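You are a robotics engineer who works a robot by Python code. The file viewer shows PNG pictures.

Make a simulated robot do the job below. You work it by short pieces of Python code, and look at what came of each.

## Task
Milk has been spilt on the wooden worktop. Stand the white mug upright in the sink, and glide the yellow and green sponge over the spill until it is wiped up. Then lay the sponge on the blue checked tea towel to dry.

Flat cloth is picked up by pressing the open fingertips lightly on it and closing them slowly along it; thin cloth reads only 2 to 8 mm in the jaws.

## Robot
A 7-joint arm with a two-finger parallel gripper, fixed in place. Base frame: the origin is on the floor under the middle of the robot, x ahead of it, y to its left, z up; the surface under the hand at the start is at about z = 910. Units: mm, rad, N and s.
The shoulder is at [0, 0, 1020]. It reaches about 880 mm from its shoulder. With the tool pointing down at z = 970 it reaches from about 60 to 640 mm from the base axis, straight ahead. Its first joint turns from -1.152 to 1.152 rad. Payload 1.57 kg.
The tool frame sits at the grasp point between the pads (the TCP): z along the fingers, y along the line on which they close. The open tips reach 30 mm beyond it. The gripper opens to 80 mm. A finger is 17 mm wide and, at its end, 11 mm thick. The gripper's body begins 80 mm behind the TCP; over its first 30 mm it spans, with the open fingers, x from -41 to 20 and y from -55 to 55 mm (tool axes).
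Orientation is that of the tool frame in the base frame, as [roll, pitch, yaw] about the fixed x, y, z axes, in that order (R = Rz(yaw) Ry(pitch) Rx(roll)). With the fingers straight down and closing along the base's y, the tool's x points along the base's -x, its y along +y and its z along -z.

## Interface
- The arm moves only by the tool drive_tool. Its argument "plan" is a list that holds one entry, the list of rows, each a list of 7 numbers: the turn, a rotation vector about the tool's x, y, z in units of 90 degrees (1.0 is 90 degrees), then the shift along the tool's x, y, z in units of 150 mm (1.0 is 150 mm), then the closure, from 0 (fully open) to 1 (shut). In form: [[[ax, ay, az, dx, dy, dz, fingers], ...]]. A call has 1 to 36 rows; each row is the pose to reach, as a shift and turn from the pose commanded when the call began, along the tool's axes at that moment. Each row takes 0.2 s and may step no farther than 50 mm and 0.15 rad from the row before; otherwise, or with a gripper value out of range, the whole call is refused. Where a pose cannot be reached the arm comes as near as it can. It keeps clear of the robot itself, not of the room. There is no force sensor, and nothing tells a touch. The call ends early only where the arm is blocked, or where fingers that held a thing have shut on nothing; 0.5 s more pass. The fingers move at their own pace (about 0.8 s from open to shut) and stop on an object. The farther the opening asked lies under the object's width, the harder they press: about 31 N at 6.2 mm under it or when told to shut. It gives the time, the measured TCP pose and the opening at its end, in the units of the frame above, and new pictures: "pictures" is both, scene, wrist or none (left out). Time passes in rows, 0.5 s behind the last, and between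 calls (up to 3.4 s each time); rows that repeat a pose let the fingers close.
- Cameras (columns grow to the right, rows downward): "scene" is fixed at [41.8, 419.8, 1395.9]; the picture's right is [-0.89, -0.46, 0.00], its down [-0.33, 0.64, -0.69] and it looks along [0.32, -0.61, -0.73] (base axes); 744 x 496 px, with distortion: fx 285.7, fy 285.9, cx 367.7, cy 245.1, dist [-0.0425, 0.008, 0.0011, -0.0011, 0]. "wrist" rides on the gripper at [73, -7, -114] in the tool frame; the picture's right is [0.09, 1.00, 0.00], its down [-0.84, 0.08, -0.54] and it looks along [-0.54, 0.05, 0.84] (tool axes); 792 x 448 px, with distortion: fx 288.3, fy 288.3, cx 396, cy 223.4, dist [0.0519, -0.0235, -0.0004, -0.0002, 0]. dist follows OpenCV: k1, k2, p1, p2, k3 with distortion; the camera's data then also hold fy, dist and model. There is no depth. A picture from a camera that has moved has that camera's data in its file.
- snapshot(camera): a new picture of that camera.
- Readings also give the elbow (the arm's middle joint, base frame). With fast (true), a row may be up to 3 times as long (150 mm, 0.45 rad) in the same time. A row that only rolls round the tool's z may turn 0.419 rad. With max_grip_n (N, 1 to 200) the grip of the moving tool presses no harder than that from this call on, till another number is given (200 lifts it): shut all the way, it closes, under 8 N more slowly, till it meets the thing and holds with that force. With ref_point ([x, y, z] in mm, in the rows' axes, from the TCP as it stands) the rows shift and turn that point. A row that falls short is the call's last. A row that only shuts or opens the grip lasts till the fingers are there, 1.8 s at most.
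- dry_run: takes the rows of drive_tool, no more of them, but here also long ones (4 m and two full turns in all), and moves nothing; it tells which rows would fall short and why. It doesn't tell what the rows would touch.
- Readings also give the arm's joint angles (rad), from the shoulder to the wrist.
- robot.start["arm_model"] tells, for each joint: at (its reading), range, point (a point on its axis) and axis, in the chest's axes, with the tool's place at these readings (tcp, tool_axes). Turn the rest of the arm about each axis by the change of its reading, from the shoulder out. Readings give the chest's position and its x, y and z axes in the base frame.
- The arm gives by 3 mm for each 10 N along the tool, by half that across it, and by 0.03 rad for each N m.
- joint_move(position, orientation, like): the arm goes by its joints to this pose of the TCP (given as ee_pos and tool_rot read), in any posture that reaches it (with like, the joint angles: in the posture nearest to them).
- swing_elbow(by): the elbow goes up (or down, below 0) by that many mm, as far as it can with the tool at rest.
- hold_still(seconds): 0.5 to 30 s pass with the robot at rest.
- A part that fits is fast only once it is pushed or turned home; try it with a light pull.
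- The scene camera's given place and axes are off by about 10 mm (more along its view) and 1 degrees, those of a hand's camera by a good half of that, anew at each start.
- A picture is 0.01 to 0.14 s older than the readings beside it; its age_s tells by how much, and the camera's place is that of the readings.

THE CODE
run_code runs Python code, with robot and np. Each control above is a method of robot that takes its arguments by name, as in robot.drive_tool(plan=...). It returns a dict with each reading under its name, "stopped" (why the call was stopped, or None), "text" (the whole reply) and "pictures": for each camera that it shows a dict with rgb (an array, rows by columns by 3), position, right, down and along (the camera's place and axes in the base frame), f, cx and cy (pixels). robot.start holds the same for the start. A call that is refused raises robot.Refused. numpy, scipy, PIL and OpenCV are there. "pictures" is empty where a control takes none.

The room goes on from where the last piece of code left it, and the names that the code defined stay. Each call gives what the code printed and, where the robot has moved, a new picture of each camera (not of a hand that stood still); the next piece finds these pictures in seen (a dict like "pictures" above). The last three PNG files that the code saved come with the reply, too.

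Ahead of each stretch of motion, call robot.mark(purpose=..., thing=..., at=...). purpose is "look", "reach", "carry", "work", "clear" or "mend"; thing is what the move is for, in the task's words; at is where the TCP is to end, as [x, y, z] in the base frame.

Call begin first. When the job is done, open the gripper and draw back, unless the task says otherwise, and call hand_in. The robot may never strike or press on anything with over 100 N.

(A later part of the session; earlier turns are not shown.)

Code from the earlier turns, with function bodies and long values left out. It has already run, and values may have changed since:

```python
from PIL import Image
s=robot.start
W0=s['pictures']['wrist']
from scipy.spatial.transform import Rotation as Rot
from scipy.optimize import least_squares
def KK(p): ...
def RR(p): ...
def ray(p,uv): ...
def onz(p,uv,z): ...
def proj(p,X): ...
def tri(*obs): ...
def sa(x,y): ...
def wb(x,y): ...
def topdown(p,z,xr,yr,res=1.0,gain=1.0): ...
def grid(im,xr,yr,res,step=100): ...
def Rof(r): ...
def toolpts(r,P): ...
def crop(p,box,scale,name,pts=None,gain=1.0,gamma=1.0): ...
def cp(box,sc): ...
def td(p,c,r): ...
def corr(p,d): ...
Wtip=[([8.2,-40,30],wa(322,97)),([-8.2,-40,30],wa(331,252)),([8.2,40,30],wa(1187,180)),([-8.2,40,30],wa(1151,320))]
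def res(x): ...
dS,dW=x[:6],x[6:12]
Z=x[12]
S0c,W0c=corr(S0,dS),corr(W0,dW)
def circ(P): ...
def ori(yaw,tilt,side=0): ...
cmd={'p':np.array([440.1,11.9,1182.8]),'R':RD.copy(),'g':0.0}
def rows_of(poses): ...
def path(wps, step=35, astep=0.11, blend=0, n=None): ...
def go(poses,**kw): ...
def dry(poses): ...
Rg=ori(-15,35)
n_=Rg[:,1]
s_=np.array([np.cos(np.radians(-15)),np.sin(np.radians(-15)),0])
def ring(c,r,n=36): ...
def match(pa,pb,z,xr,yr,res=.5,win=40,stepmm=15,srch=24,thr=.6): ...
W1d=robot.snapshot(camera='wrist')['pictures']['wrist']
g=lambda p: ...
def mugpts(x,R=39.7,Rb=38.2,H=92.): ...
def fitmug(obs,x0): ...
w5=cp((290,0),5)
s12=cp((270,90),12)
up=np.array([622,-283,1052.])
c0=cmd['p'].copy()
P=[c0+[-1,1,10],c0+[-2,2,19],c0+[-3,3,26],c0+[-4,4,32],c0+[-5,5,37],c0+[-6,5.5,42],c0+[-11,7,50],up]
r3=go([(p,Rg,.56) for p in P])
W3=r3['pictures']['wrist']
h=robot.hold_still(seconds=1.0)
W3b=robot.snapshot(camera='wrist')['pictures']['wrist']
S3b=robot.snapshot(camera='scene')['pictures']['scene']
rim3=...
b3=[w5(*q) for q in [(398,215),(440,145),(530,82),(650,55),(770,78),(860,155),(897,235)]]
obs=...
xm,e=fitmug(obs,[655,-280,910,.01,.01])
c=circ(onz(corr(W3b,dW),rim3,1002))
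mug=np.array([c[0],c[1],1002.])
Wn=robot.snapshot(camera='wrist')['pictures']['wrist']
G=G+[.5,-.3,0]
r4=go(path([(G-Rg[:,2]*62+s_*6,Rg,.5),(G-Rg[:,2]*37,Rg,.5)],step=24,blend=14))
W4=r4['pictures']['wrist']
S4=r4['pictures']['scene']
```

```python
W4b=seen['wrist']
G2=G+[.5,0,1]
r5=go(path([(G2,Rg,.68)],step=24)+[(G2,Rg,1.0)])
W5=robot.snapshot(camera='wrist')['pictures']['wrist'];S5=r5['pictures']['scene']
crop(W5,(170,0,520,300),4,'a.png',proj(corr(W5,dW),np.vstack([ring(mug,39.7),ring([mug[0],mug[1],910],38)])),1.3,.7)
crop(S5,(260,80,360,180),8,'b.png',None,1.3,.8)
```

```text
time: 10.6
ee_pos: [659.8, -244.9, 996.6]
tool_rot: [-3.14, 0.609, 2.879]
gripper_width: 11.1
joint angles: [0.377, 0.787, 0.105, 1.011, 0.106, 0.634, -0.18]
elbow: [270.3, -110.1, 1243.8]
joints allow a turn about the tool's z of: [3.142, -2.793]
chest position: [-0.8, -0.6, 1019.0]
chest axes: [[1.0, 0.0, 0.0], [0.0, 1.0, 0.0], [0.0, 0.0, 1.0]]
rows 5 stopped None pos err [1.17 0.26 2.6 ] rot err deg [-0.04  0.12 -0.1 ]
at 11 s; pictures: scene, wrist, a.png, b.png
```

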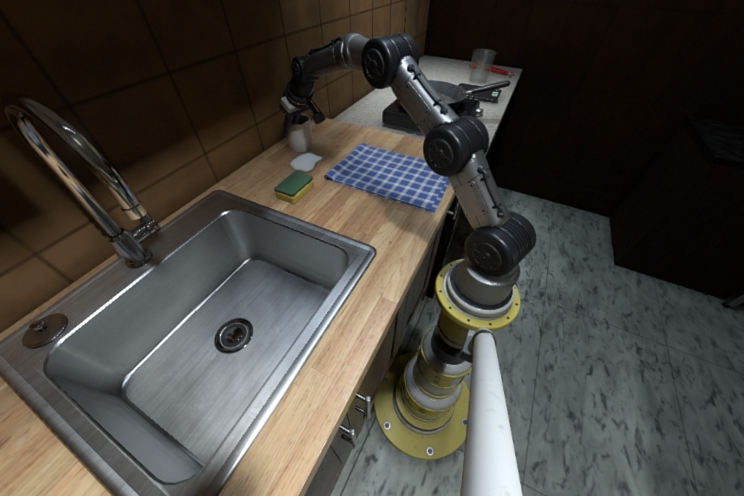

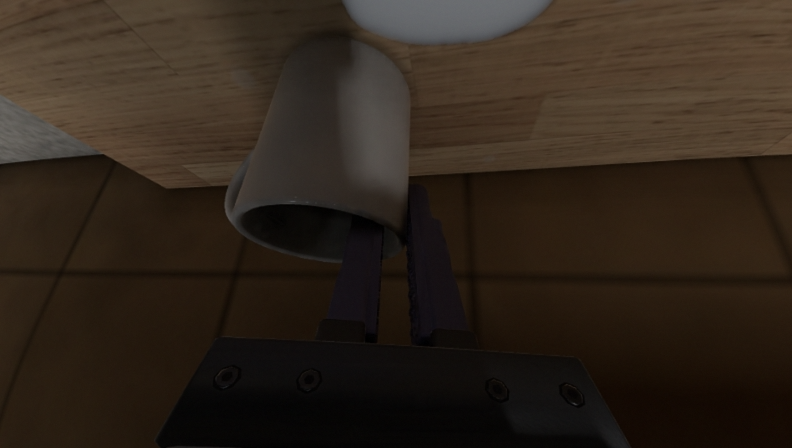

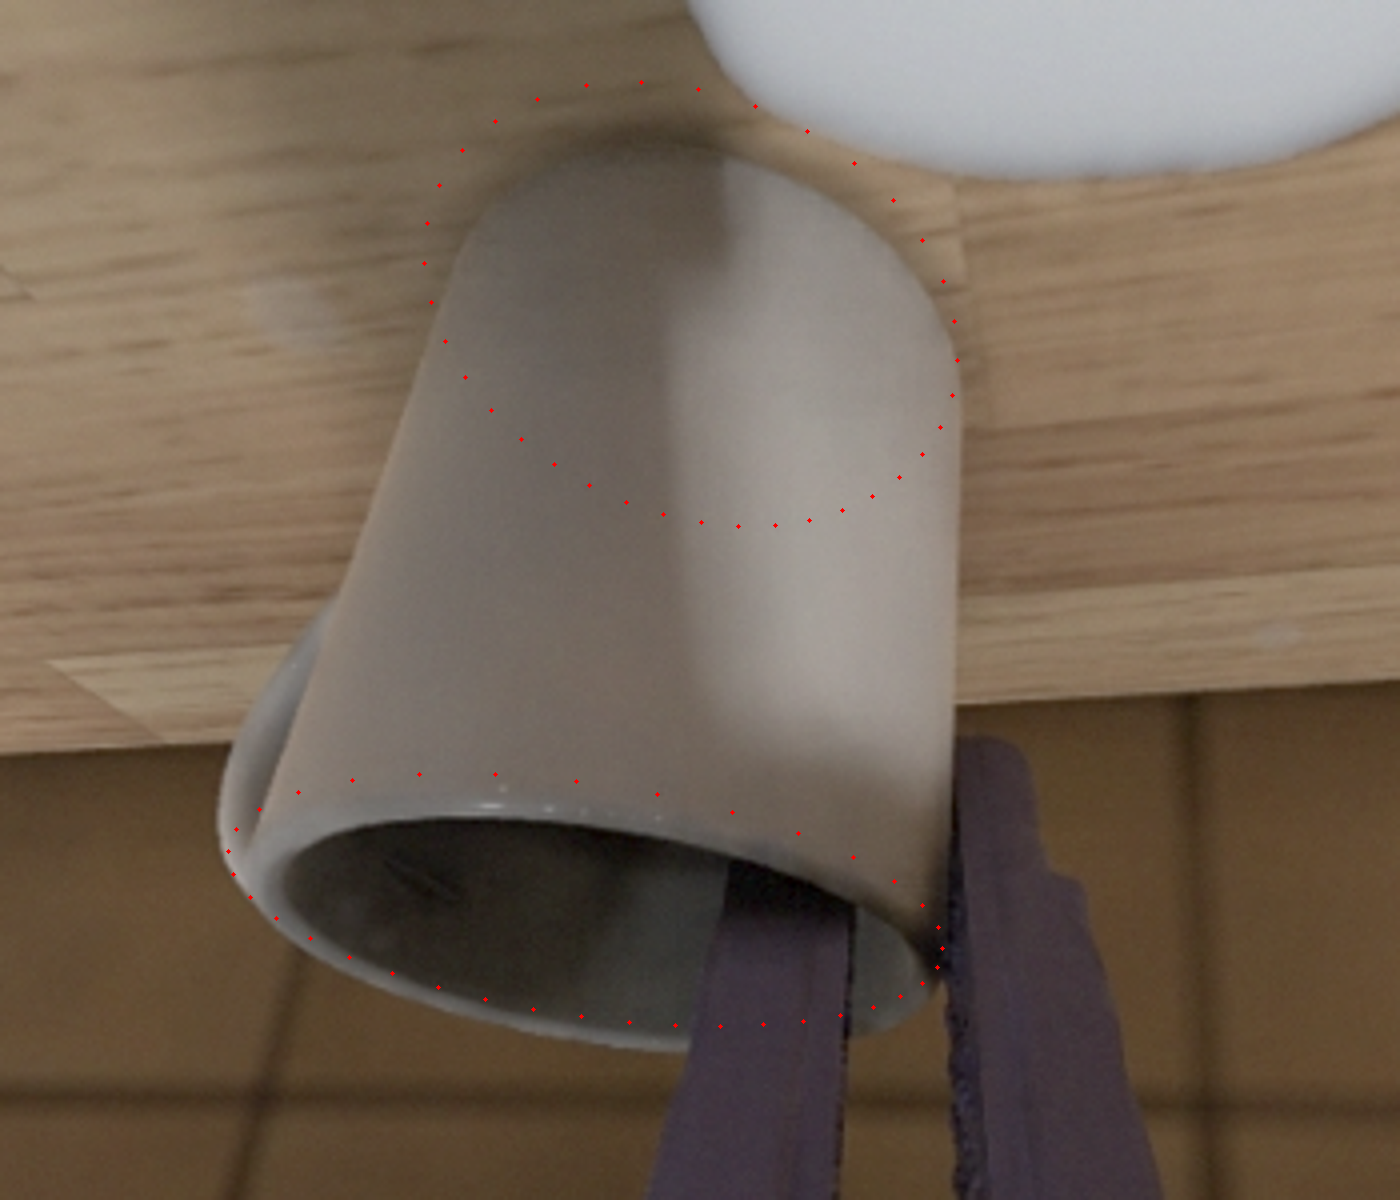

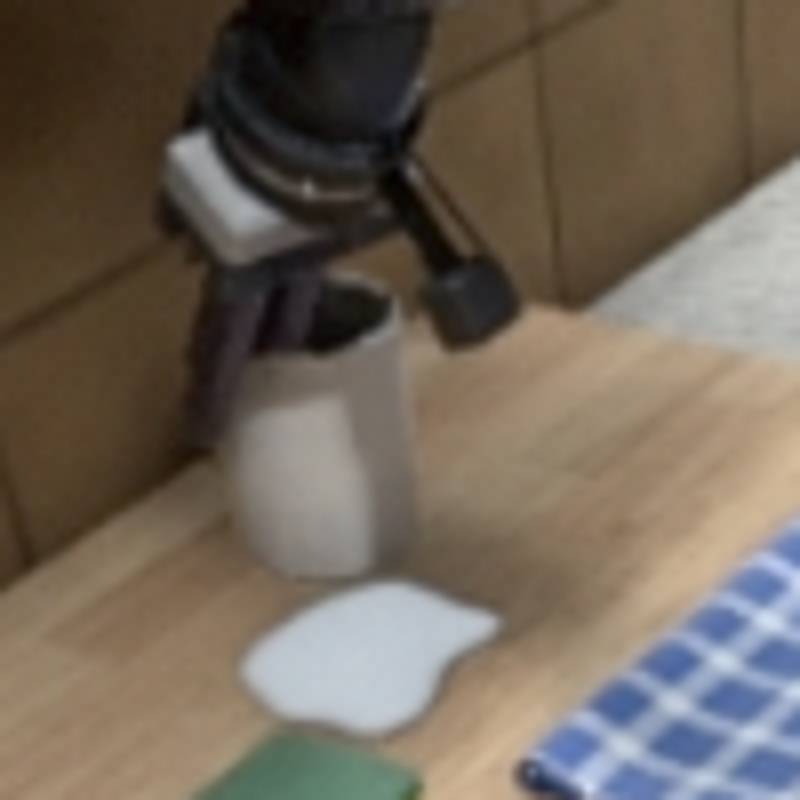

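```python
Pp=np.array([455.,204,822])
robot.mark(purpose='carry',thing='white mug',at=[float(v) for v in Pp])
r6=go(path([(G2+[0,0,28],Rg,1),(G2+[-22,22,66],ori(-13,35),1)],step=24,blend=18))
W6=robot.snapshot(camera='wrist')['pictures']['wrist'];S6=robot.snapshot(camera='scene')['pictures']['scene']
crop(W6,(170,0,520,300),4,'a.png',None,1.3,.7)
crop(S6,(250,60,350,160),10,'b.png',None,1.3,.8)
```

```text
time: 12.2
ee_pos: [636.3, -222.5, 1059.6]
tool_rot: [-3.138, 0.606, 2.912]
gripper_width: 10.7
joint angles: [0.363, 0.663, 0.08, 1.066, 0.11, 0.731, -0.194]
elbow: [242.3, -92.5, 1280.5]
joints allow a turn about the tool's z of: [3.142, -2.793]
chest position: [-0.8, -0.6, 1019.0]
chest axes: [[1.0, 0.0, 0.0], [0.0, 1.0, 0.0], [0.0, 0.0, 1.0]]
rows 6 stopped None pos err [-0.33  0.66 -0.4 ] rot err deg [-0.1   0.31 -0.27]
at 12 s; pictures: scene, wrist, a.png, b.png
```

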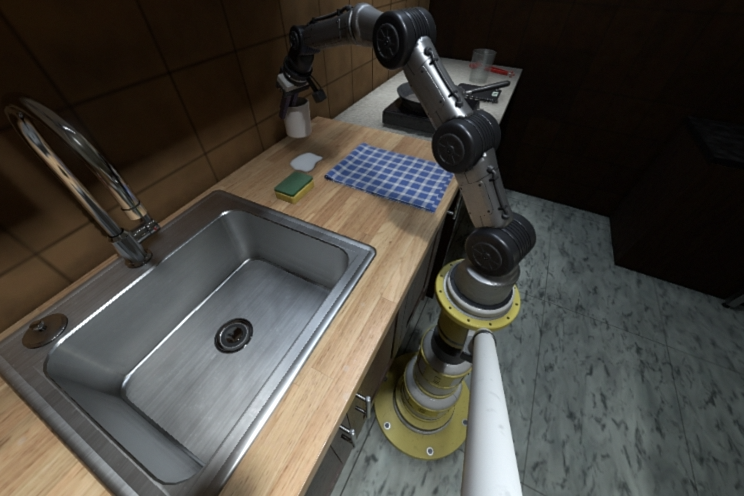

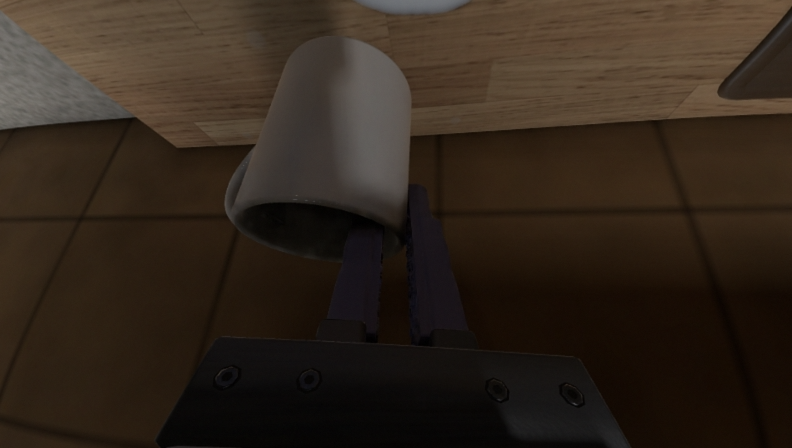

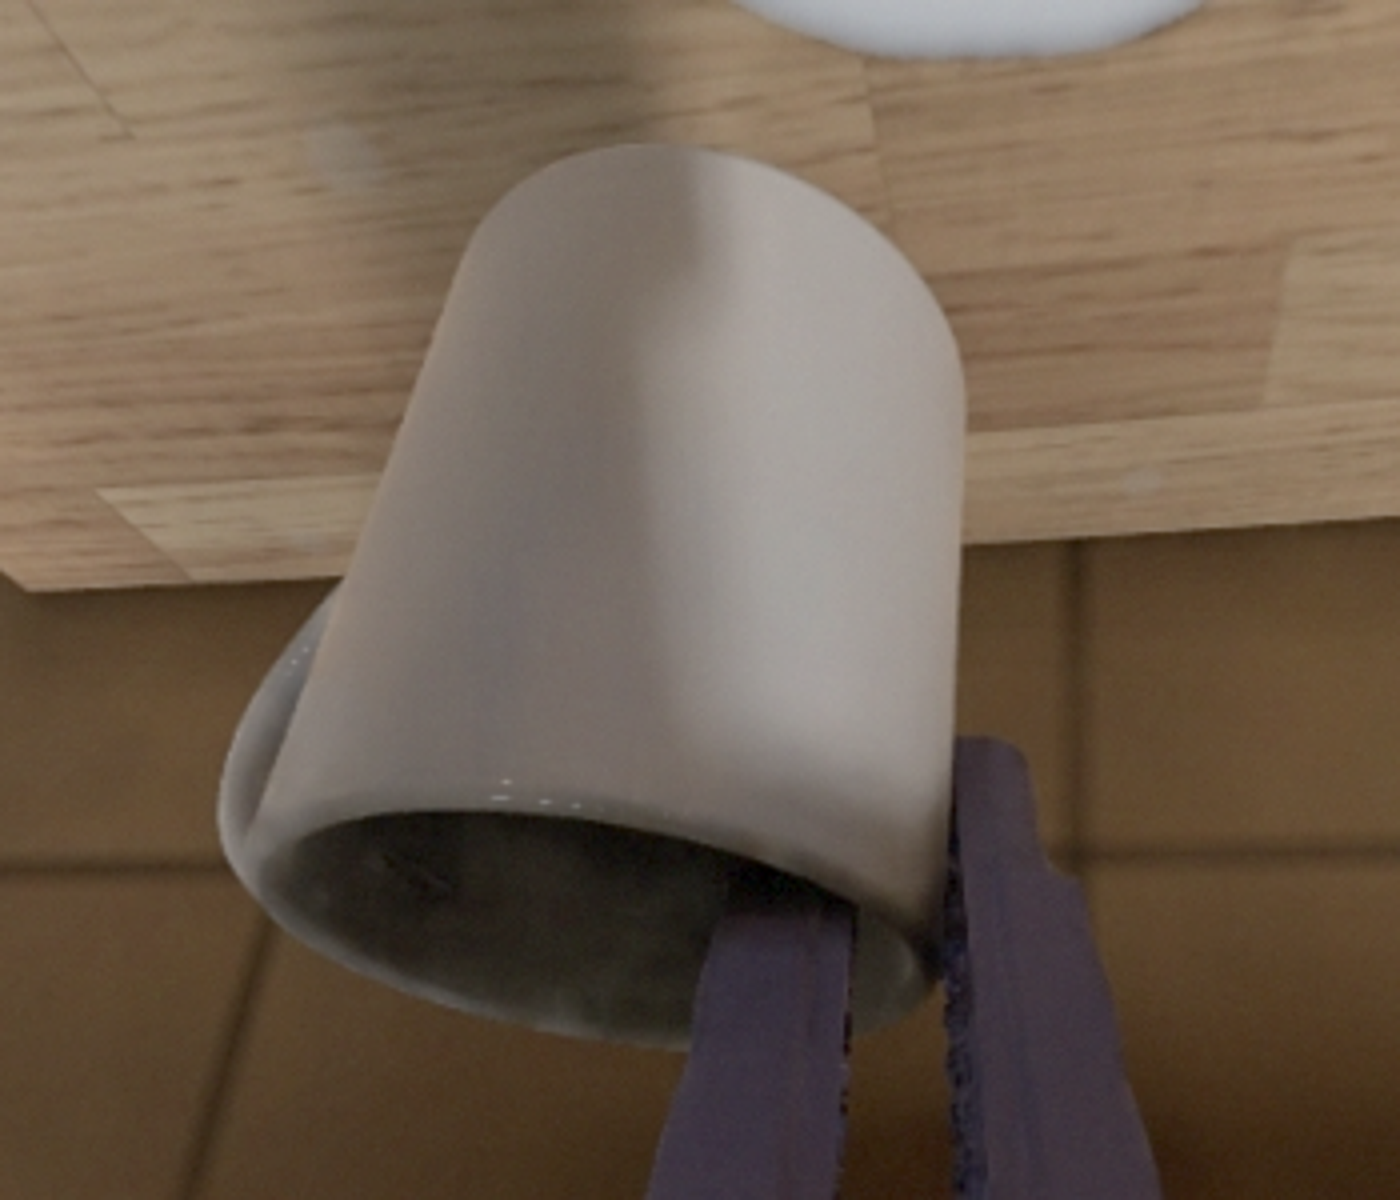

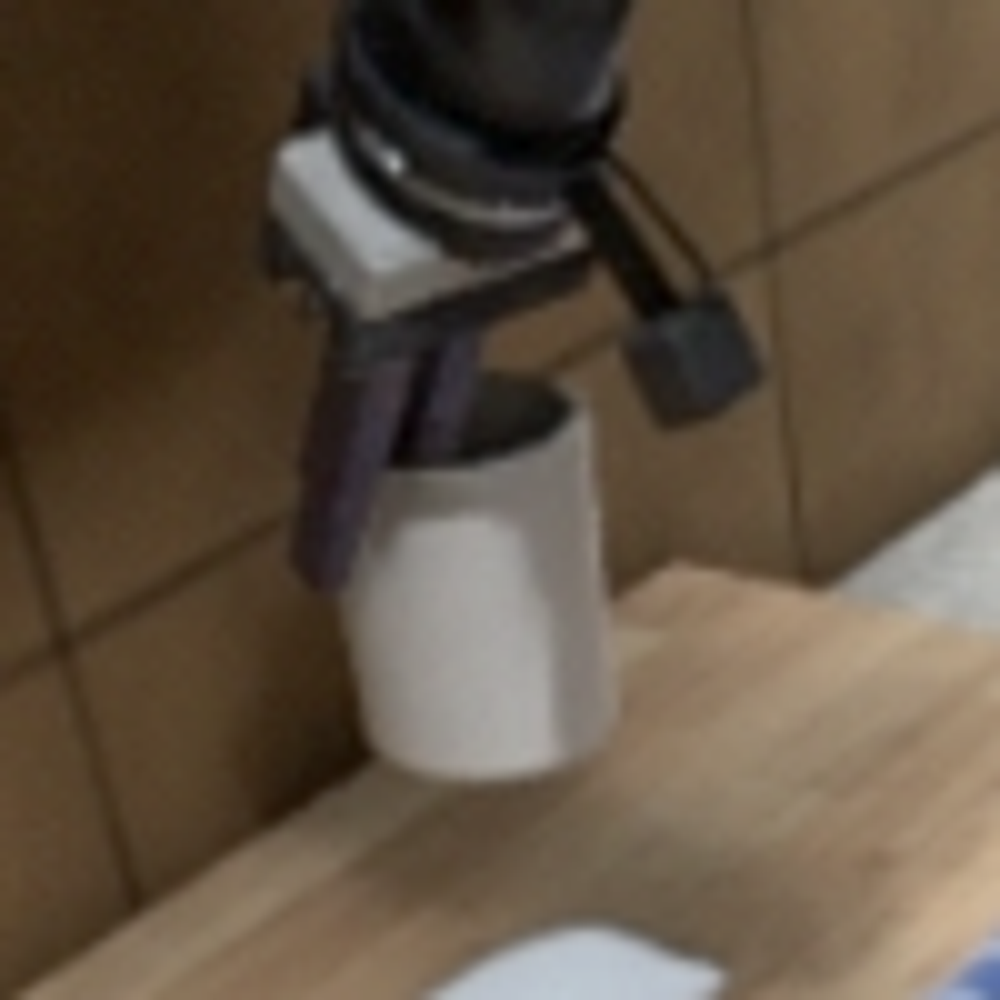

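```python
Pp=np.array([455.,198,823]); az=lambda p:np.degrees(np.arctan2(p[1],p[0]))
Rp=ori(az(Pp),35)
A=np.array([458.,190,1055])
ps=path([(A,ori(az(A),35),1),(Pp+[0,0,35],Rp,1)],step=36,blend=85)
ps=[(p,ori(az(p)+6.3*max(0,1-(i+1)/9),35),g) for i,(p,R,g) in enumerate(ps)]
t=robot.dry_run(plan=[rows_of(ps)])['text']; print(t,len(ps))
if t.startswith('every row'):
    robot.mark(purpose='carry',thing='white mug',at=[float(v) for v in Pp])
    r7=go(ps)
```

```text
every row is in reach 20
time: 16.7
ee_pos: [453.2, 198.7, 859.2]
tool_rot: [-3.14, 0.608, -2.736]
gripper_width: 10.7
joint angles: [-0.414, 0.389, 0.442, 1.897, 0.024, -0.195, -0.016]
elbow: [209.1, 90.2, 1293.5]
joints allow a turn about the tool's z of: [2.967, -2.967]
chest position: [-0.8, -0.6, 1019.0]
chest axes: [[1.0, 0.0, 0.0], [0.0, 1.0, 0.0], [0.0, 0.0, 1.0]]
rows 20 stopped None pos err [-1.8  0.7  1.2] rot err deg [-0.13  0.12 -0.33]
at 17 s; pictures: scene, wrist
```

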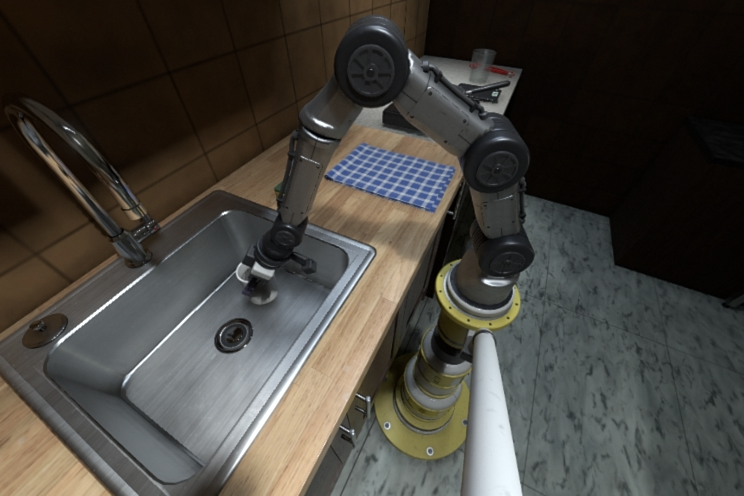

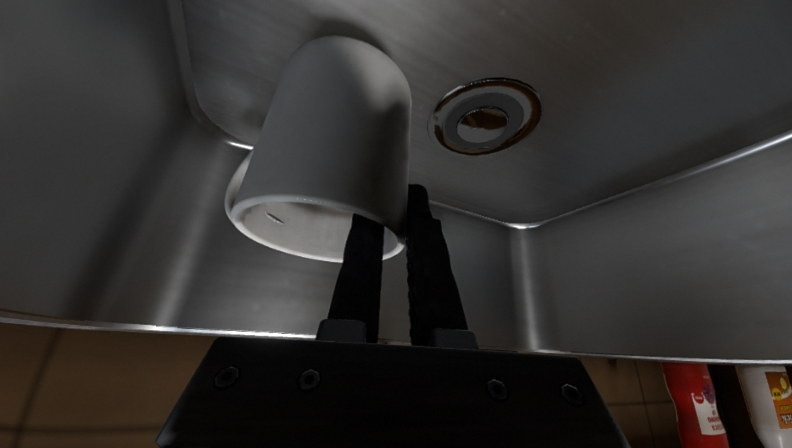

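```python
W7=robot.snapshot(camera='wrist')['pictures']['wrist'];S7=robot.snapshot(camera='scene')['pictures']['scene']
print(W7['position'],r7['pictures']['wrist']['position'])
crop(W7,(410,60,560,170),8,'a.png',None,1.5,.7)
crop(W7,(170,0,520,300),4,'b.png',None,1.3,.7)
crop(S7,(200,220,340,360),7,'c.png',None,1.3,.8)
```

```text
[340.3 141.8 909.9] [340.3 141.8 909.9]
at 17 s; pictures: a.png, b.png, c.png
```

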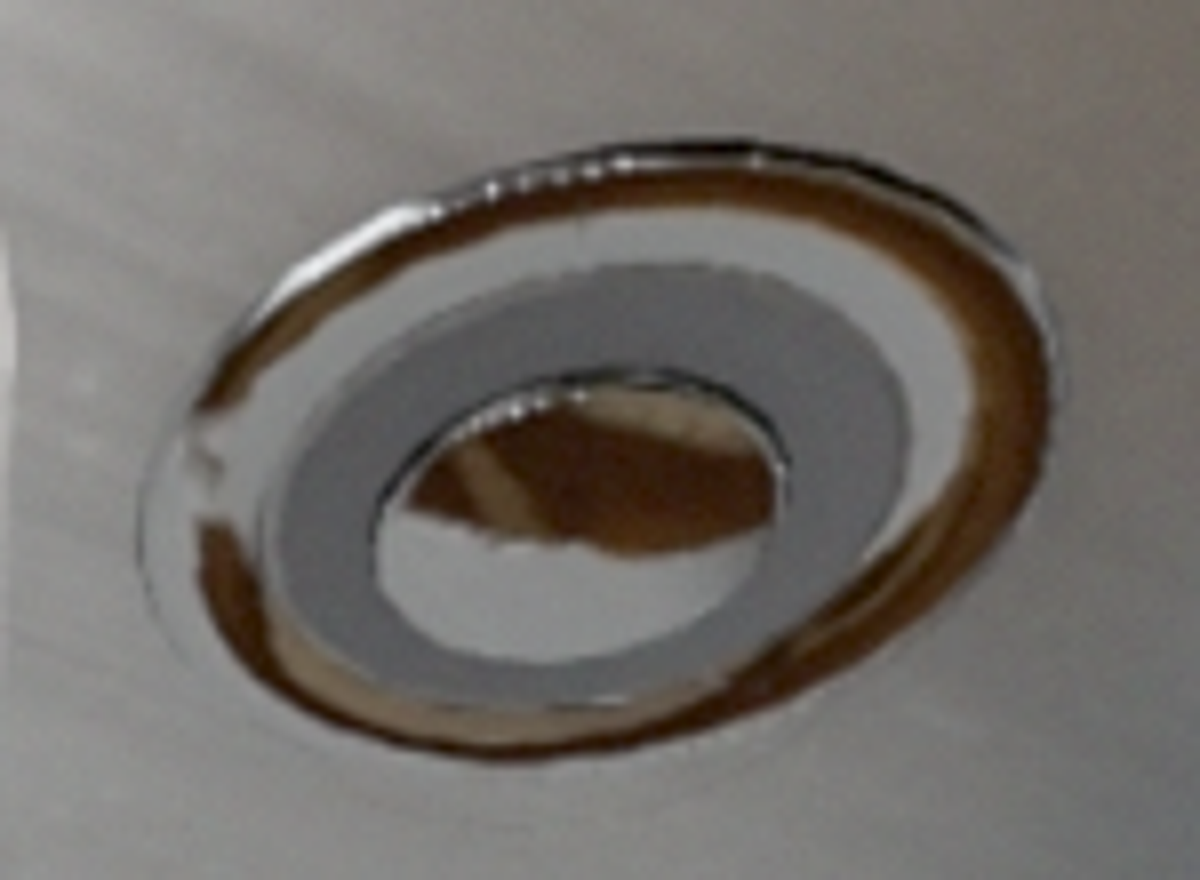

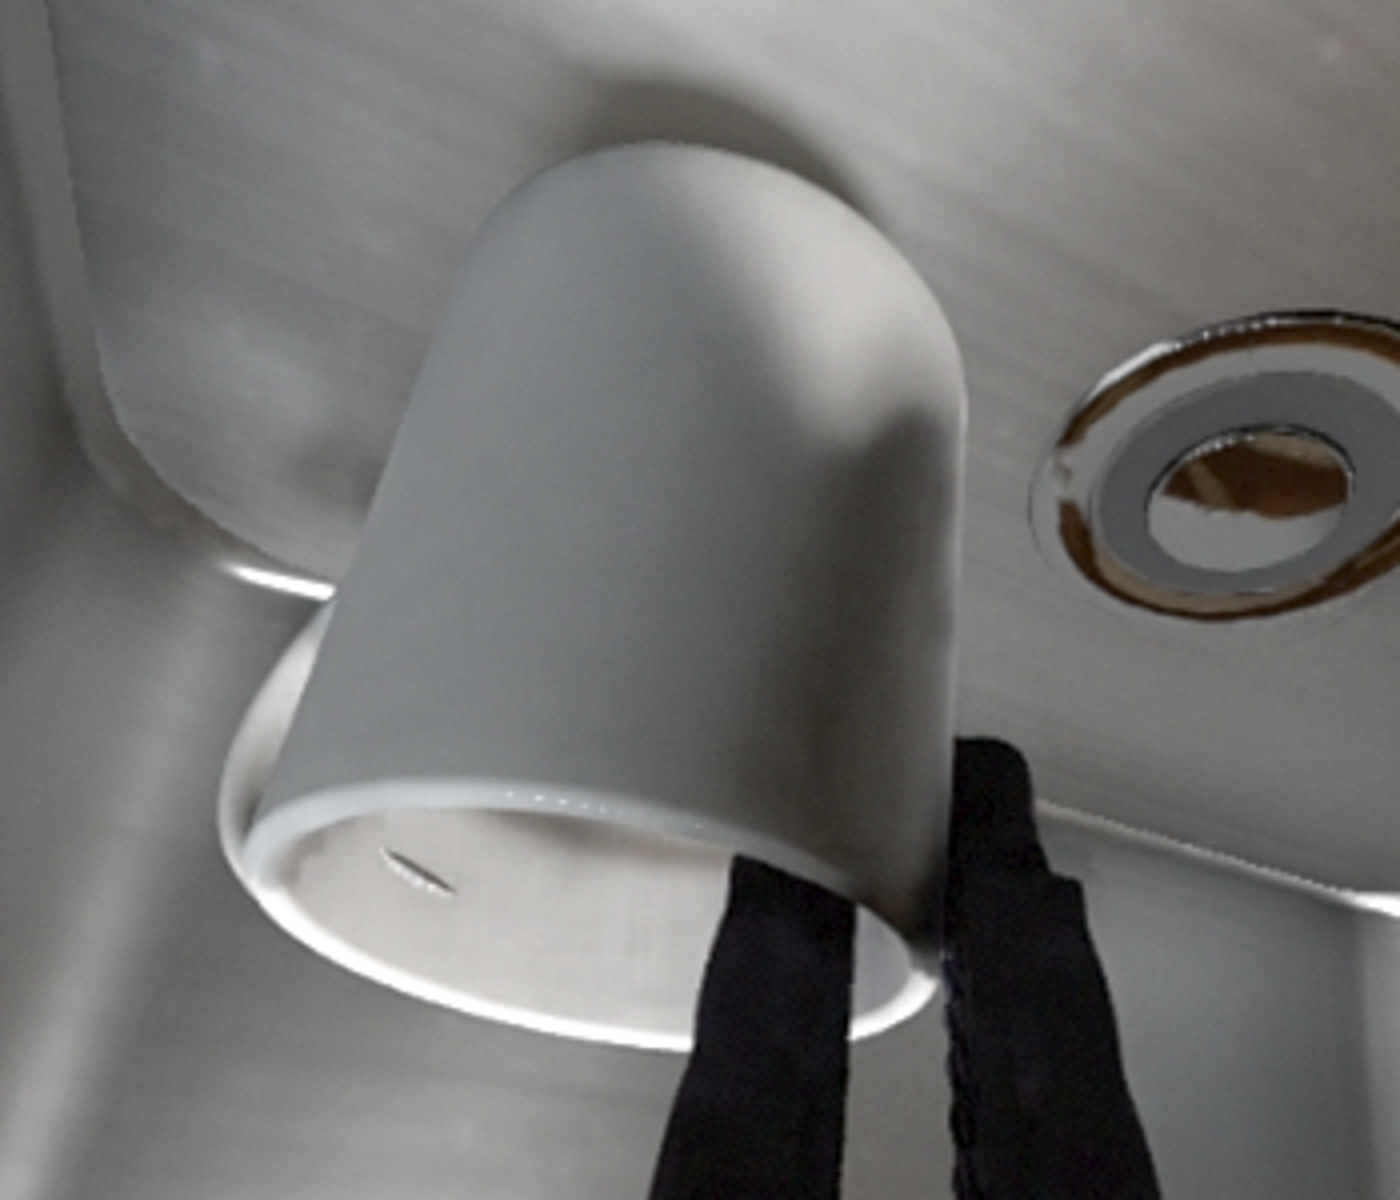

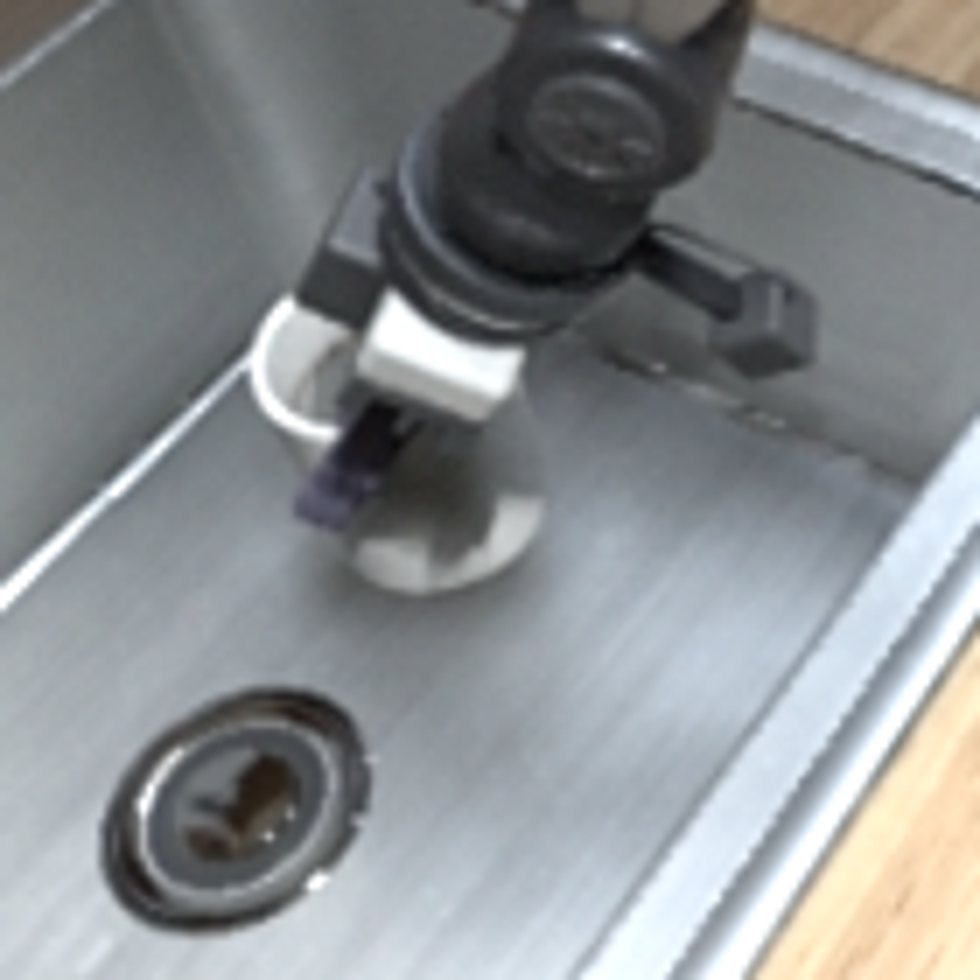

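```python
a8=cp((410,60),8); d14=cp((205,308),14); d12=cp((505,90),12); w4=cp((170,0),4)
e7=[a8(*q) for q in [(137,540),(170,435),(290,275),(400,203),(560,152),(720,137),(880,165),(1010,250),(1063,370),(1035,500),(800,735),(560,800),(300,752),(170,645)]]
eS=[d14(*q) for q in [(128,470),(170,330),(300,200),(480,140),(620,185),(675,300),(640,440),(520,580),(330,642),(180,590)]]
e0=[d12(*q) for q in [(100,490),(150,320),(300,160),(490,95),(650,160),(718,320),(670,490),(520,650),(340,708),(170,645)]]
for z in (728,731,734,737,740): print(z,circ(onz(corr(W7,dW),e7,z)),circ(onz(W0c,e0,z)),circ(onz(S0c,eS,z)))
rim7=[w4(*q) for q in [(241,870),(280,815),(380,778),(500,776),(650,800),(800,862),(900,920),(941,975),(910,1020),(860,1041),(680,1052),(520,1030),(380,985),(280,922)]]
b7=[w4(*q) for q in [(480,232),(550,168),(670,141),(780,170),(880,238),(945,320)]]
xm,e=fitmug([(corr(W7,dW),'rim',rim7,1),(corr(W7,dW),'base',b7,1)],[476,170,772,.01,.01]); print(xm[:3],np.degrees(xm[3:]),e)
rim5=[w4(*q) for q in [(241,870),(280,822),(380,786),(500,783),(650,806),(800,866),(900,922),(941,975),(910,1020),(860,1040),(680,1052),(520,1030),(380,985),(280,922)]]
b5=[w4(*q) for q in [(478,232),(548,168),(660,143),(775,173),(875,242),(941,324)]]
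xm5,e=fitmug([(corr(W5,dW),'rim',rim5,1),(corr(W5,dW),'base',b5,1)],[660,-280,910,.01,.01]); print(xm5[:3],np.degrees(xm5[3:]),e)
```

```text
728 [489.2  296.81  49.53   1.42] [483.45 292.19  46.74   0.44] [485.37 286.53  46.5    0.35]
731 [486.72 294.25  48.72   1.39] [482.83 290.68  46.5    0.44] [483.36 287.07  46.29   0.35]
734 [484.23 291.68  47.9    1.37] [482.2  289.17  46.25   0.43] [481.36 287.61  46.08   0.35]
737 [481.74 289.12  47.09   1.35] [481.58 287.67  46.01   0.43] [479.35 288.15  45.87   0.35]
740 [479.25 286.56  46.27   1.32] [480.95 286.16  45.76   0.43] [477.35 288.69  45.65   0.35]
[475.63 173.75 773.43] [ 3.14 -1.82] 0.9811723437284834
[ 660.71 -279.85  911.46] [ 0.83 -2.97] 1.037353806533382
at 17 s; pictures: none, as the robot has not moved
```

```python
nP=Rp[:,1]; sP=np.array([nP[1],-nP[0],0])
Rp2=Rot.from_rotvec(np.radians(1.7)*nP-np.radians(2.0)*sP).as_matrix()@Rp
Pp=np.array([455.,198,820.])
robot.mark(purpose='carry',thing='white mug',at=[float(v) for v in Pp])
Rh=Rot.from_rotvec((np.radians(1.7)*nP-np.radians(2.0)*sP)/2).as_matrix()@Rp
r8=go([(Pp+[0,0,30],Rh,1)]+[(Pp+[0,0,d],Rp2,1) for d in (19,11,6,2.5,0)])
W8=robot.snapshot(camera='wrist')['pictures']['wrist'];S8=robot.snapshot(camera='scene')['pictures']['scene']
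crop(W8,(170,0,520,300),4,'b.png',None,1.3,.7)
crop(S8,(200,220,340,360),7,'c.png',None,1.3,.8)
```

```text
time: 18.0
ee_pos: [454.8, 197.9, 826.5]
tool_rot: [-3.099, 0.586, -2.704]
gripper_width: 10.7
joint angles: [-0.428, 0.468, 0.463, 1.866, 0.159, -0.243, -0.164]
elbow: [225.7, 103.4, 1272.7]
joints allow a turn about the tool's z of: [5.76, -2.793]
chest position: [-0.9, -0.6, 1019.0]
chest axes: [[1.0, 0.0, 0.0001], [0.0, 1.0, 0.0], [-0.0001, 0.0, 1.0]]
rows 6 stopped None pos err [-0.2 -0.1  6.5] rot err deg [ 0.09 -0.29  0.19]
at 18 s; pictures: scene, wrist, b.png, c.png
```

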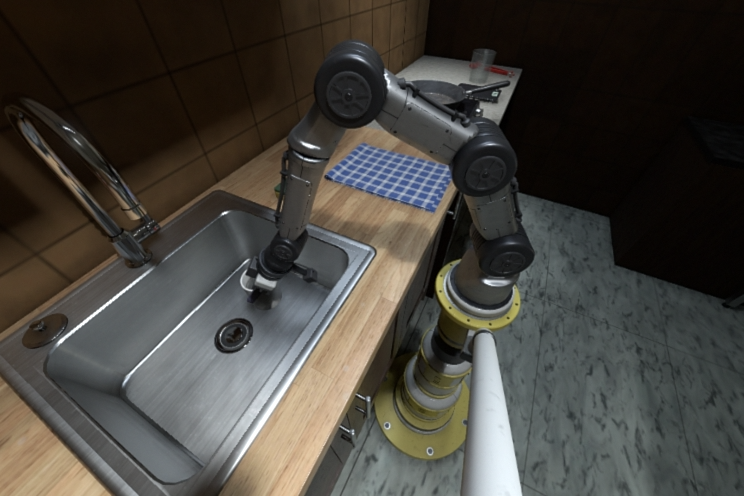

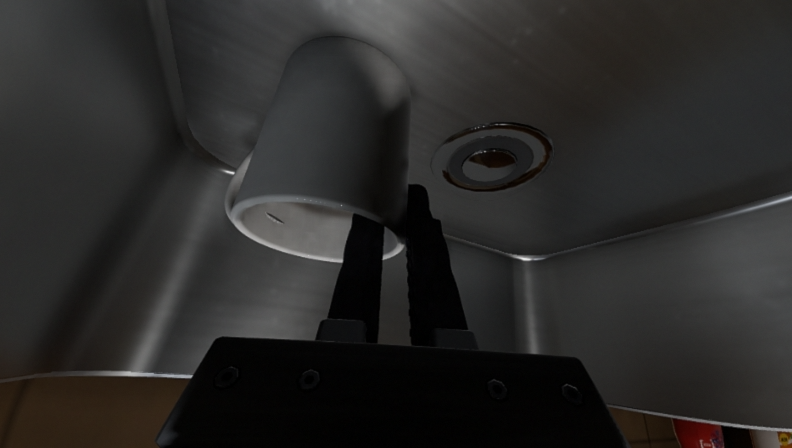

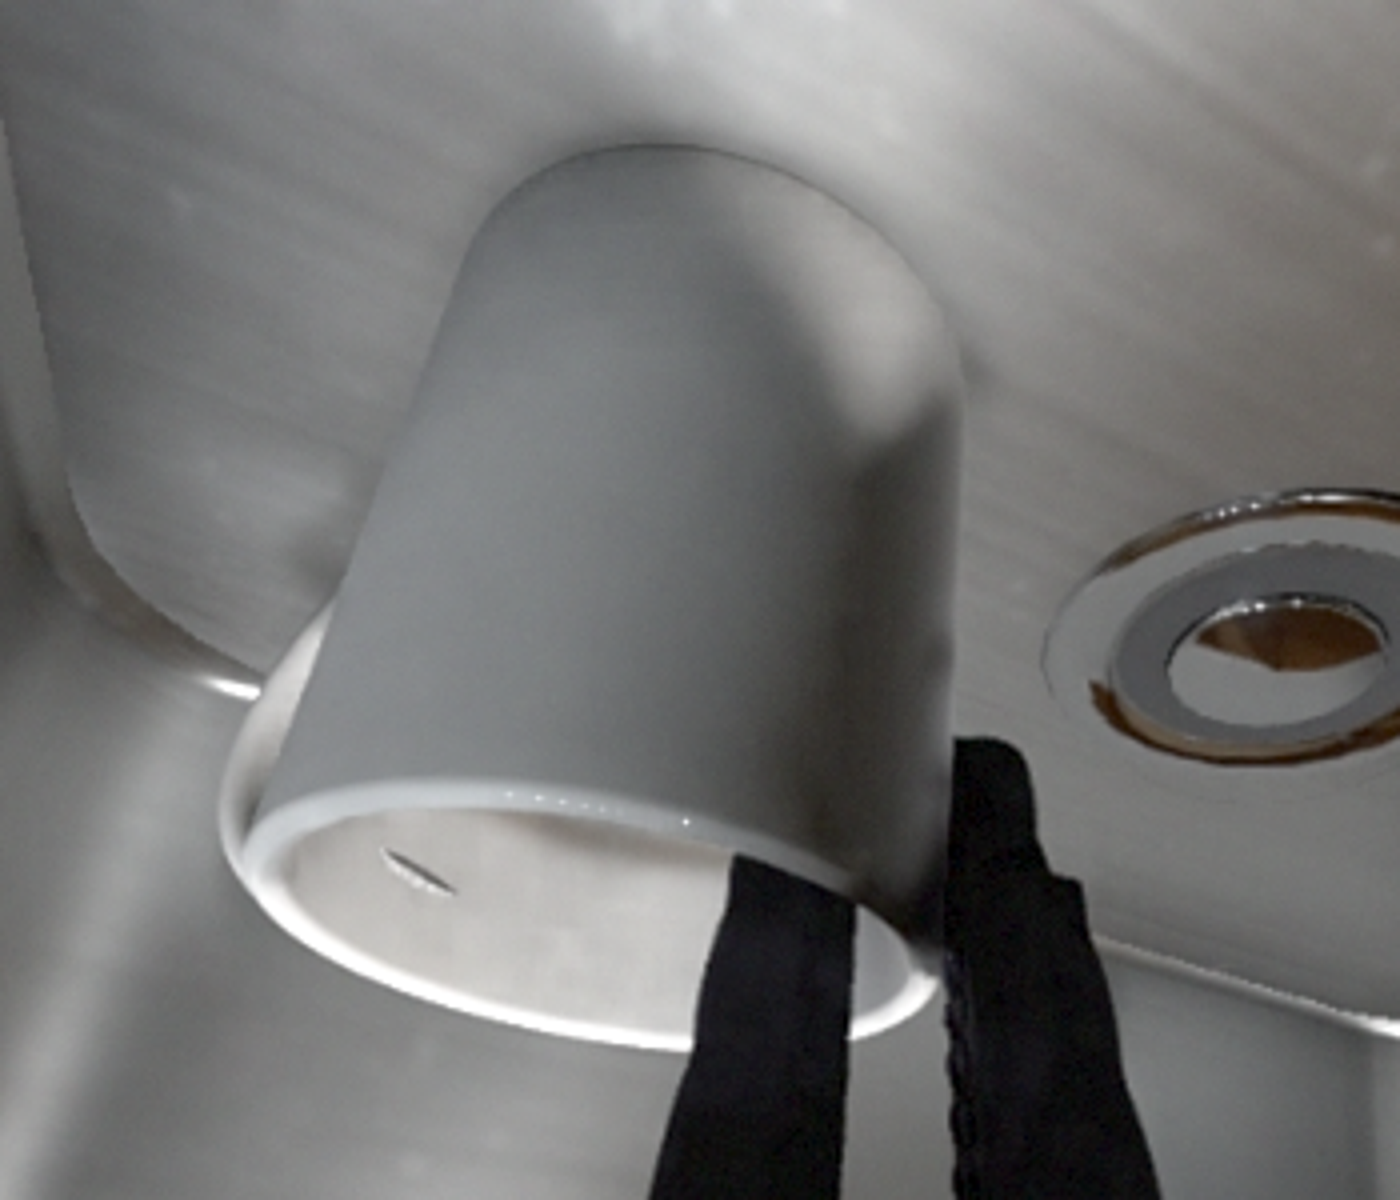

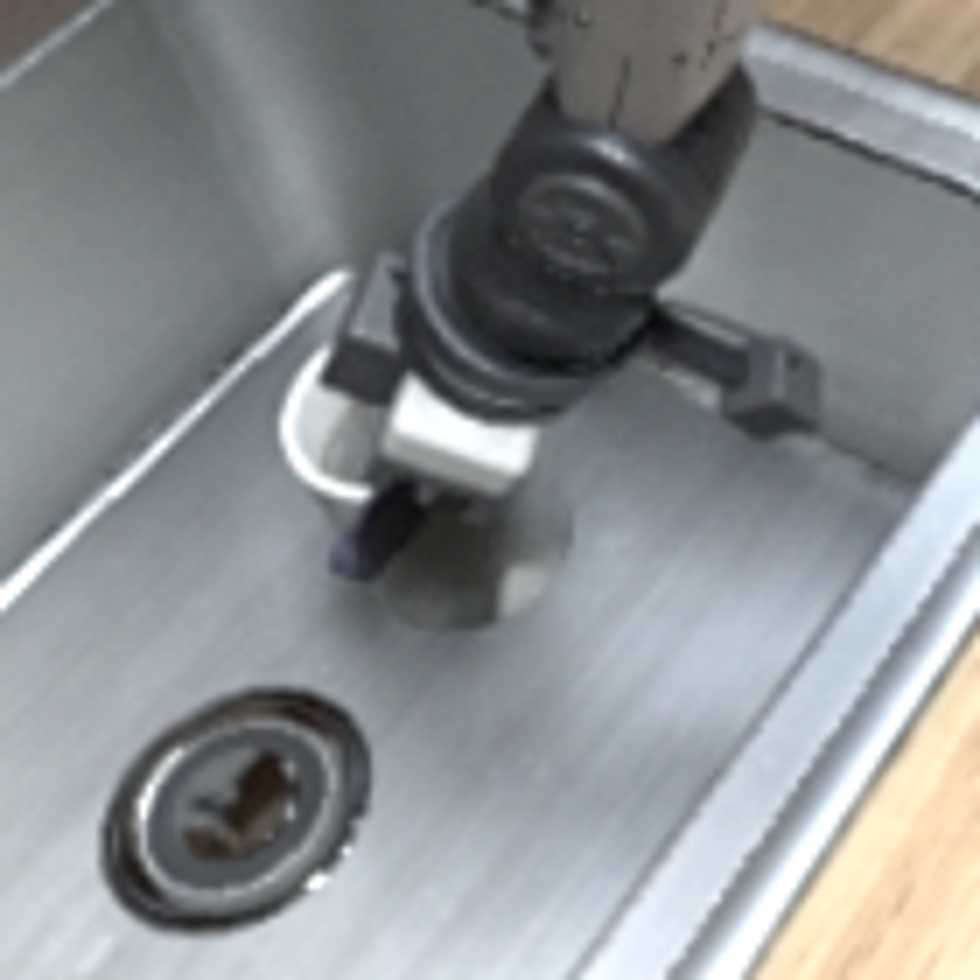

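```python
Pr=Pp+[0,0,4.5]
B=Pr-Rp[:,2]*62; C=np.array([425.,160,985])
robot.mark(purpose='clear',thing='white mug',at=[float(v) for v in C])
save=dict(cmd)
first=[(Pr,Rp2,1),(Pr,Rp2,.55)]
cmd.update(p=Pr,g=.55)
ps=path([(B,ori(az(B),34),.55),(C,ori(az(C),22),.3)],step=38,blend=25)
cmd.update(save)
r9=go(first+ps)
crop(r9['pictures']['scene'],(200,220,340,360),7,'c.png',None,1.3,.8)
```

```text
time: 20.6
ee_pos: [424.5, 158.0, 986.5]
tool_rot: [-3.14, 0.385, -2.779]
gripper_width: 56.8
joint angles: [-0.356, 0.176, 0.232, 1.878, 0.003, 0.471, -0.009]
elbow: [124.9, 46.0, 1359.7]
joints allow a turn about the tool's z of: [2.967, -2.967]
chest position: [-0.8, -0.6, 1019.0]
chest axes: [[1.0, 0.0, 0.0], [0.0, 1.0, 0.0], [0.0, 0.0, 1.0]]
rows 9 stopped None pos err [-0.5 -2.   1.5] rot err deg [-0.06 -0.08  0.11]
at 21 s; pictures: scene, wrist, c.png
```

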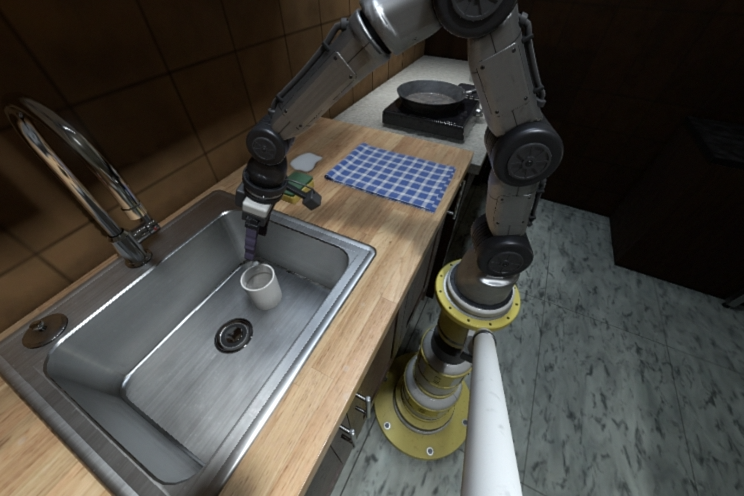

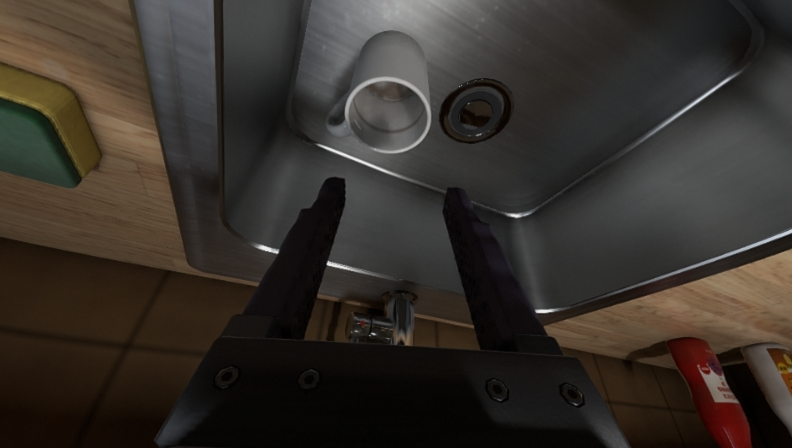

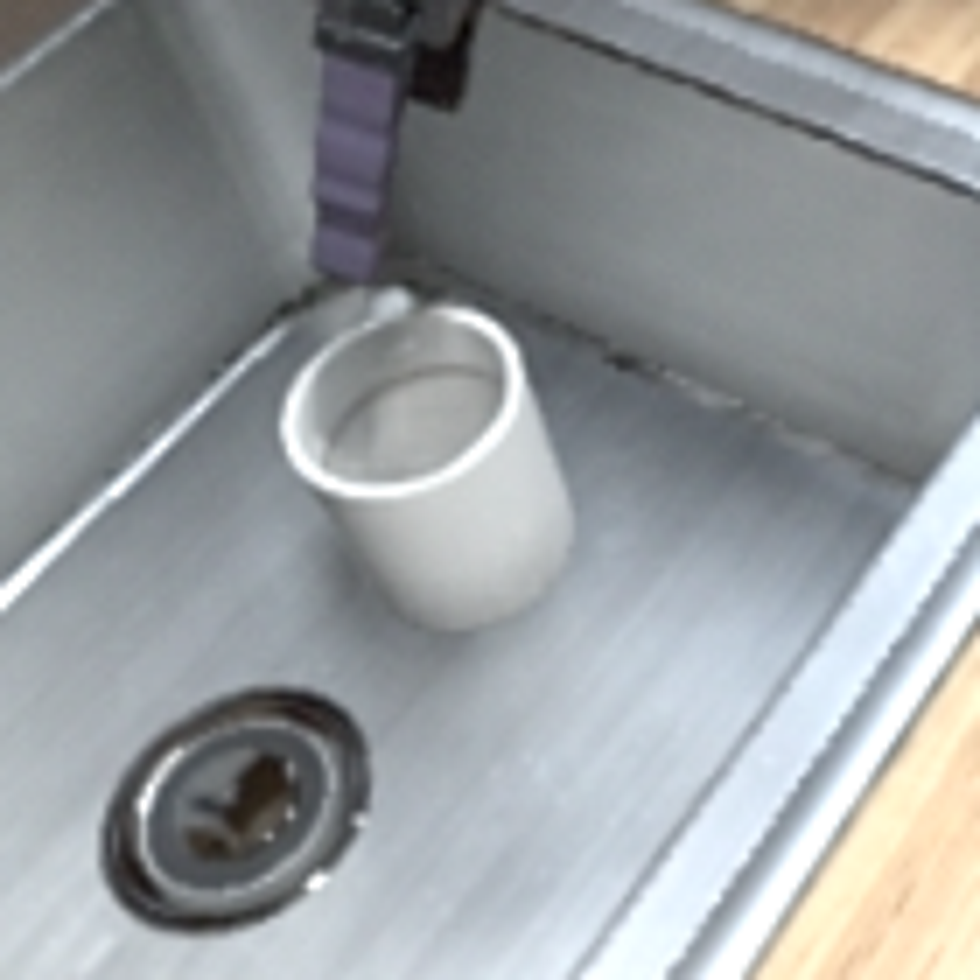

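```python
W9=robot.snapshot(camera='wrist')['pictures']['wrist'];S9=robot.snapshot(camera='scene')['pictures']['scene']
Rs=ori(-90,25); Gs=np.array([521.5,-61.5,946.5]); preS=Gs-Rs[:,2]*55
def slerp_path(p1,yaw0,t0,yaw1,t1,g1,n):
    v=np.minimum(1,np.minimum(np.arange(1,n+1),np.arange(n,0,-1))/2.5); u=np.cumsum(v)/v.sum()
    return [(cmd['p']+(p1-cmd['p'])*k,ori(yaw0+(yaw1-yaw0)*k,t0+(t1-t0)*k),cmd['g']+(g1-cmd['g'])*min(1,k*3)) for k in u]
ps=slerp_path(preS,az(C),22,-90,25,0,16)
t=robot.dry_run(plan=[rows_of(ps+[(Gs,Rs,0),([575,-130,945],ori(-75,25),1),([625,-270,945],ori(-75,25),1),([350,-260,955],ori(-80,25),1)])])['text']; print(t)
if t.startswith('every row'):
    robot.mark(purpose='reach',thing='yellow and green sponge',at=[float(v) for v in Gs])
    r10=go(ps)
```

```text
every row is in reach
time: 24.3
ee_pos: [520.8, -39.1, 993.2]
tool_rot: [3.137, 0.432, 1.562]
gripper_width: 77.4
joint angles: [-0.105, 0.586, 0.159, 1.258, -0.461, 1.223, 1.859]
elbow: [244.3, 26.5, 1289.9]
joints allow a turn about the tool's z of: [1.047, -4.712]
chest position: [-0.8, -0.6, 1019.0]
chest axes: [[1.0, 0.0, 0.0], [0.0, 1.0, 0.0], [0.0, 0.0, 1.0]]
rows 16 stopped None pos err [-0.7  -0.84 -3.15] rot err deg [ 0.25 -0.24 -0.39]
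at 24 s; pictures: scene, wrist
```

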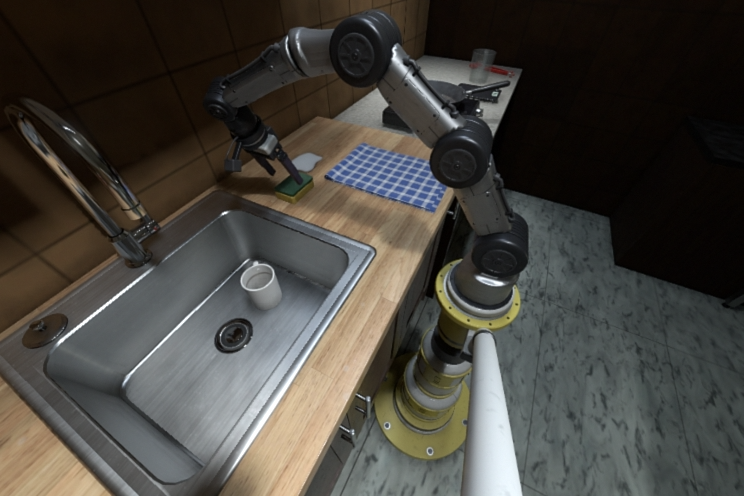

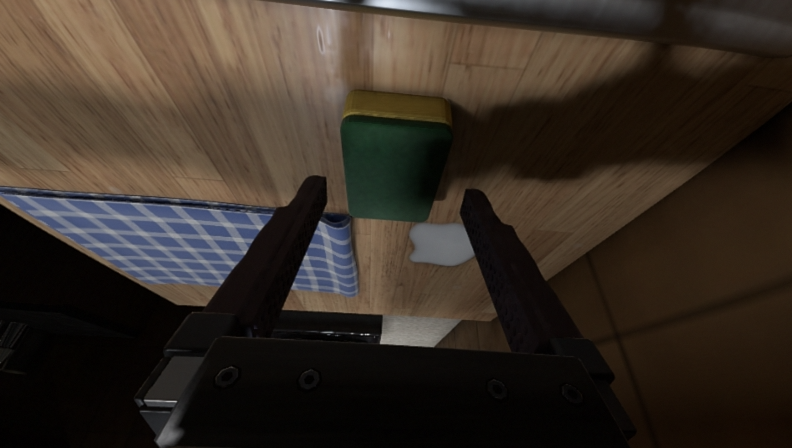

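```python
W10=robot.snapshot(camera='wrist')['pictures']['wrist'];S10=robot.snapshot(camera='scene')['pictures']['scene']
print(W10['position'],r10['pictures']['wrist']['position'])
views=[W0,W1d,W3b,W5,W6,W9,W10]
MM=[]
for i in range(len(views)):
    for j in range(i+1,len(views)):
        m=match(corr(views[i],dW),corr(views[j],dW),Z,(340,770),(-520,50),thr=.72,stepmm=20)
        if len(m): MM.append((i,j,m)); print(i,j,len(m),np.median(m[:,6:8],axis=0))
def res2(x):
    d=x[:6];z=x[6];r=list(d[:3]/.008)+list(d[3:]/[4,4,8])
    V=[corr(corr(v,d),x[7+6*k:13+6*k]) for k,v in enumerate(views)]
    for k in range(len(views)): r+=list(x[7+6*k:10+6*k]/.002)+list(x[10+6*k:13+6*k]/.6)
    for P,uv in Wtip: r+=list((proj(corr(W0,d),toolpts(s,[P]))[0]-uv)/1.5)
    for i,j,m in MM:
        e=(onz(V[i],m[:,:2],z)-onz(V[j],m[:,2:4],z))[:,:2]/[.3,.8]/max(1,np.sqrt(len(m)/15)); r+=list(e.ravel())
    return np.array(r)
f2=least_squares(res2,np.r_[dW,Z,np.zeros(6*len(views))],x_scale=np.r_[[.002]*3,[1]*4,([.002]*3+[1]*3)*len(views)],loss='soft_l1')
print(np.degrees(f2.x[:3]),f2.x[3:7],np.sqrt(np.diag(np.linalg.inv(f2.jac.T@f2.jac)))[3:7],np.median(abs(f2.fun)))
dW2=f2.x[:6]; Z2=f2.x[6]
crop(W10,(290,70,510,280),6,'a.png',None,1.4,.7)
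crop(W9,(0,40,160,220),6,'b.png',None,1.3,.7)
```

```text
[ 513.8   74.5 1067.3] [ 513.8   74.5 1067.3]
0 1 8 [ 2.74 -1.87]
0 2 1 [ 3.36 -2.54]
0 5 1 [-1.28  2.88]
0 6 36 [-3.01 -8.46]
1 2 38 [ 0.94 -0.63]
1 3 37 [-0.49 -0.73]
1 4 33 [0.15 0.7 ]
1 5 8 [-2.02  3.49]
1 6 15 [-4.88 -6.1 ]
2 3 47 [-1.35  0.07]
2 4 45 [-0.86  1.29]
2 5 8 [-3.1   3.81]
2 6 18 [-5.71 -5.84]
3 4 45 [0.42 1.64]
3 5 5 [-1.58  4.42]
3 6 20 [-4.28 -5.65]
4 5 13 [-2.26  2.7 ]
4 6 12 [-5.14 -6.63]
5 6 2 [-2.99 -9.45]
[-0.27 -0.17  0.02] [  0.03   0.93  -7.42 910.15] [0.57 0.6  0.89 0.89] 0.07790941255711234
at 24 s; pictures: a.png, b.png
```

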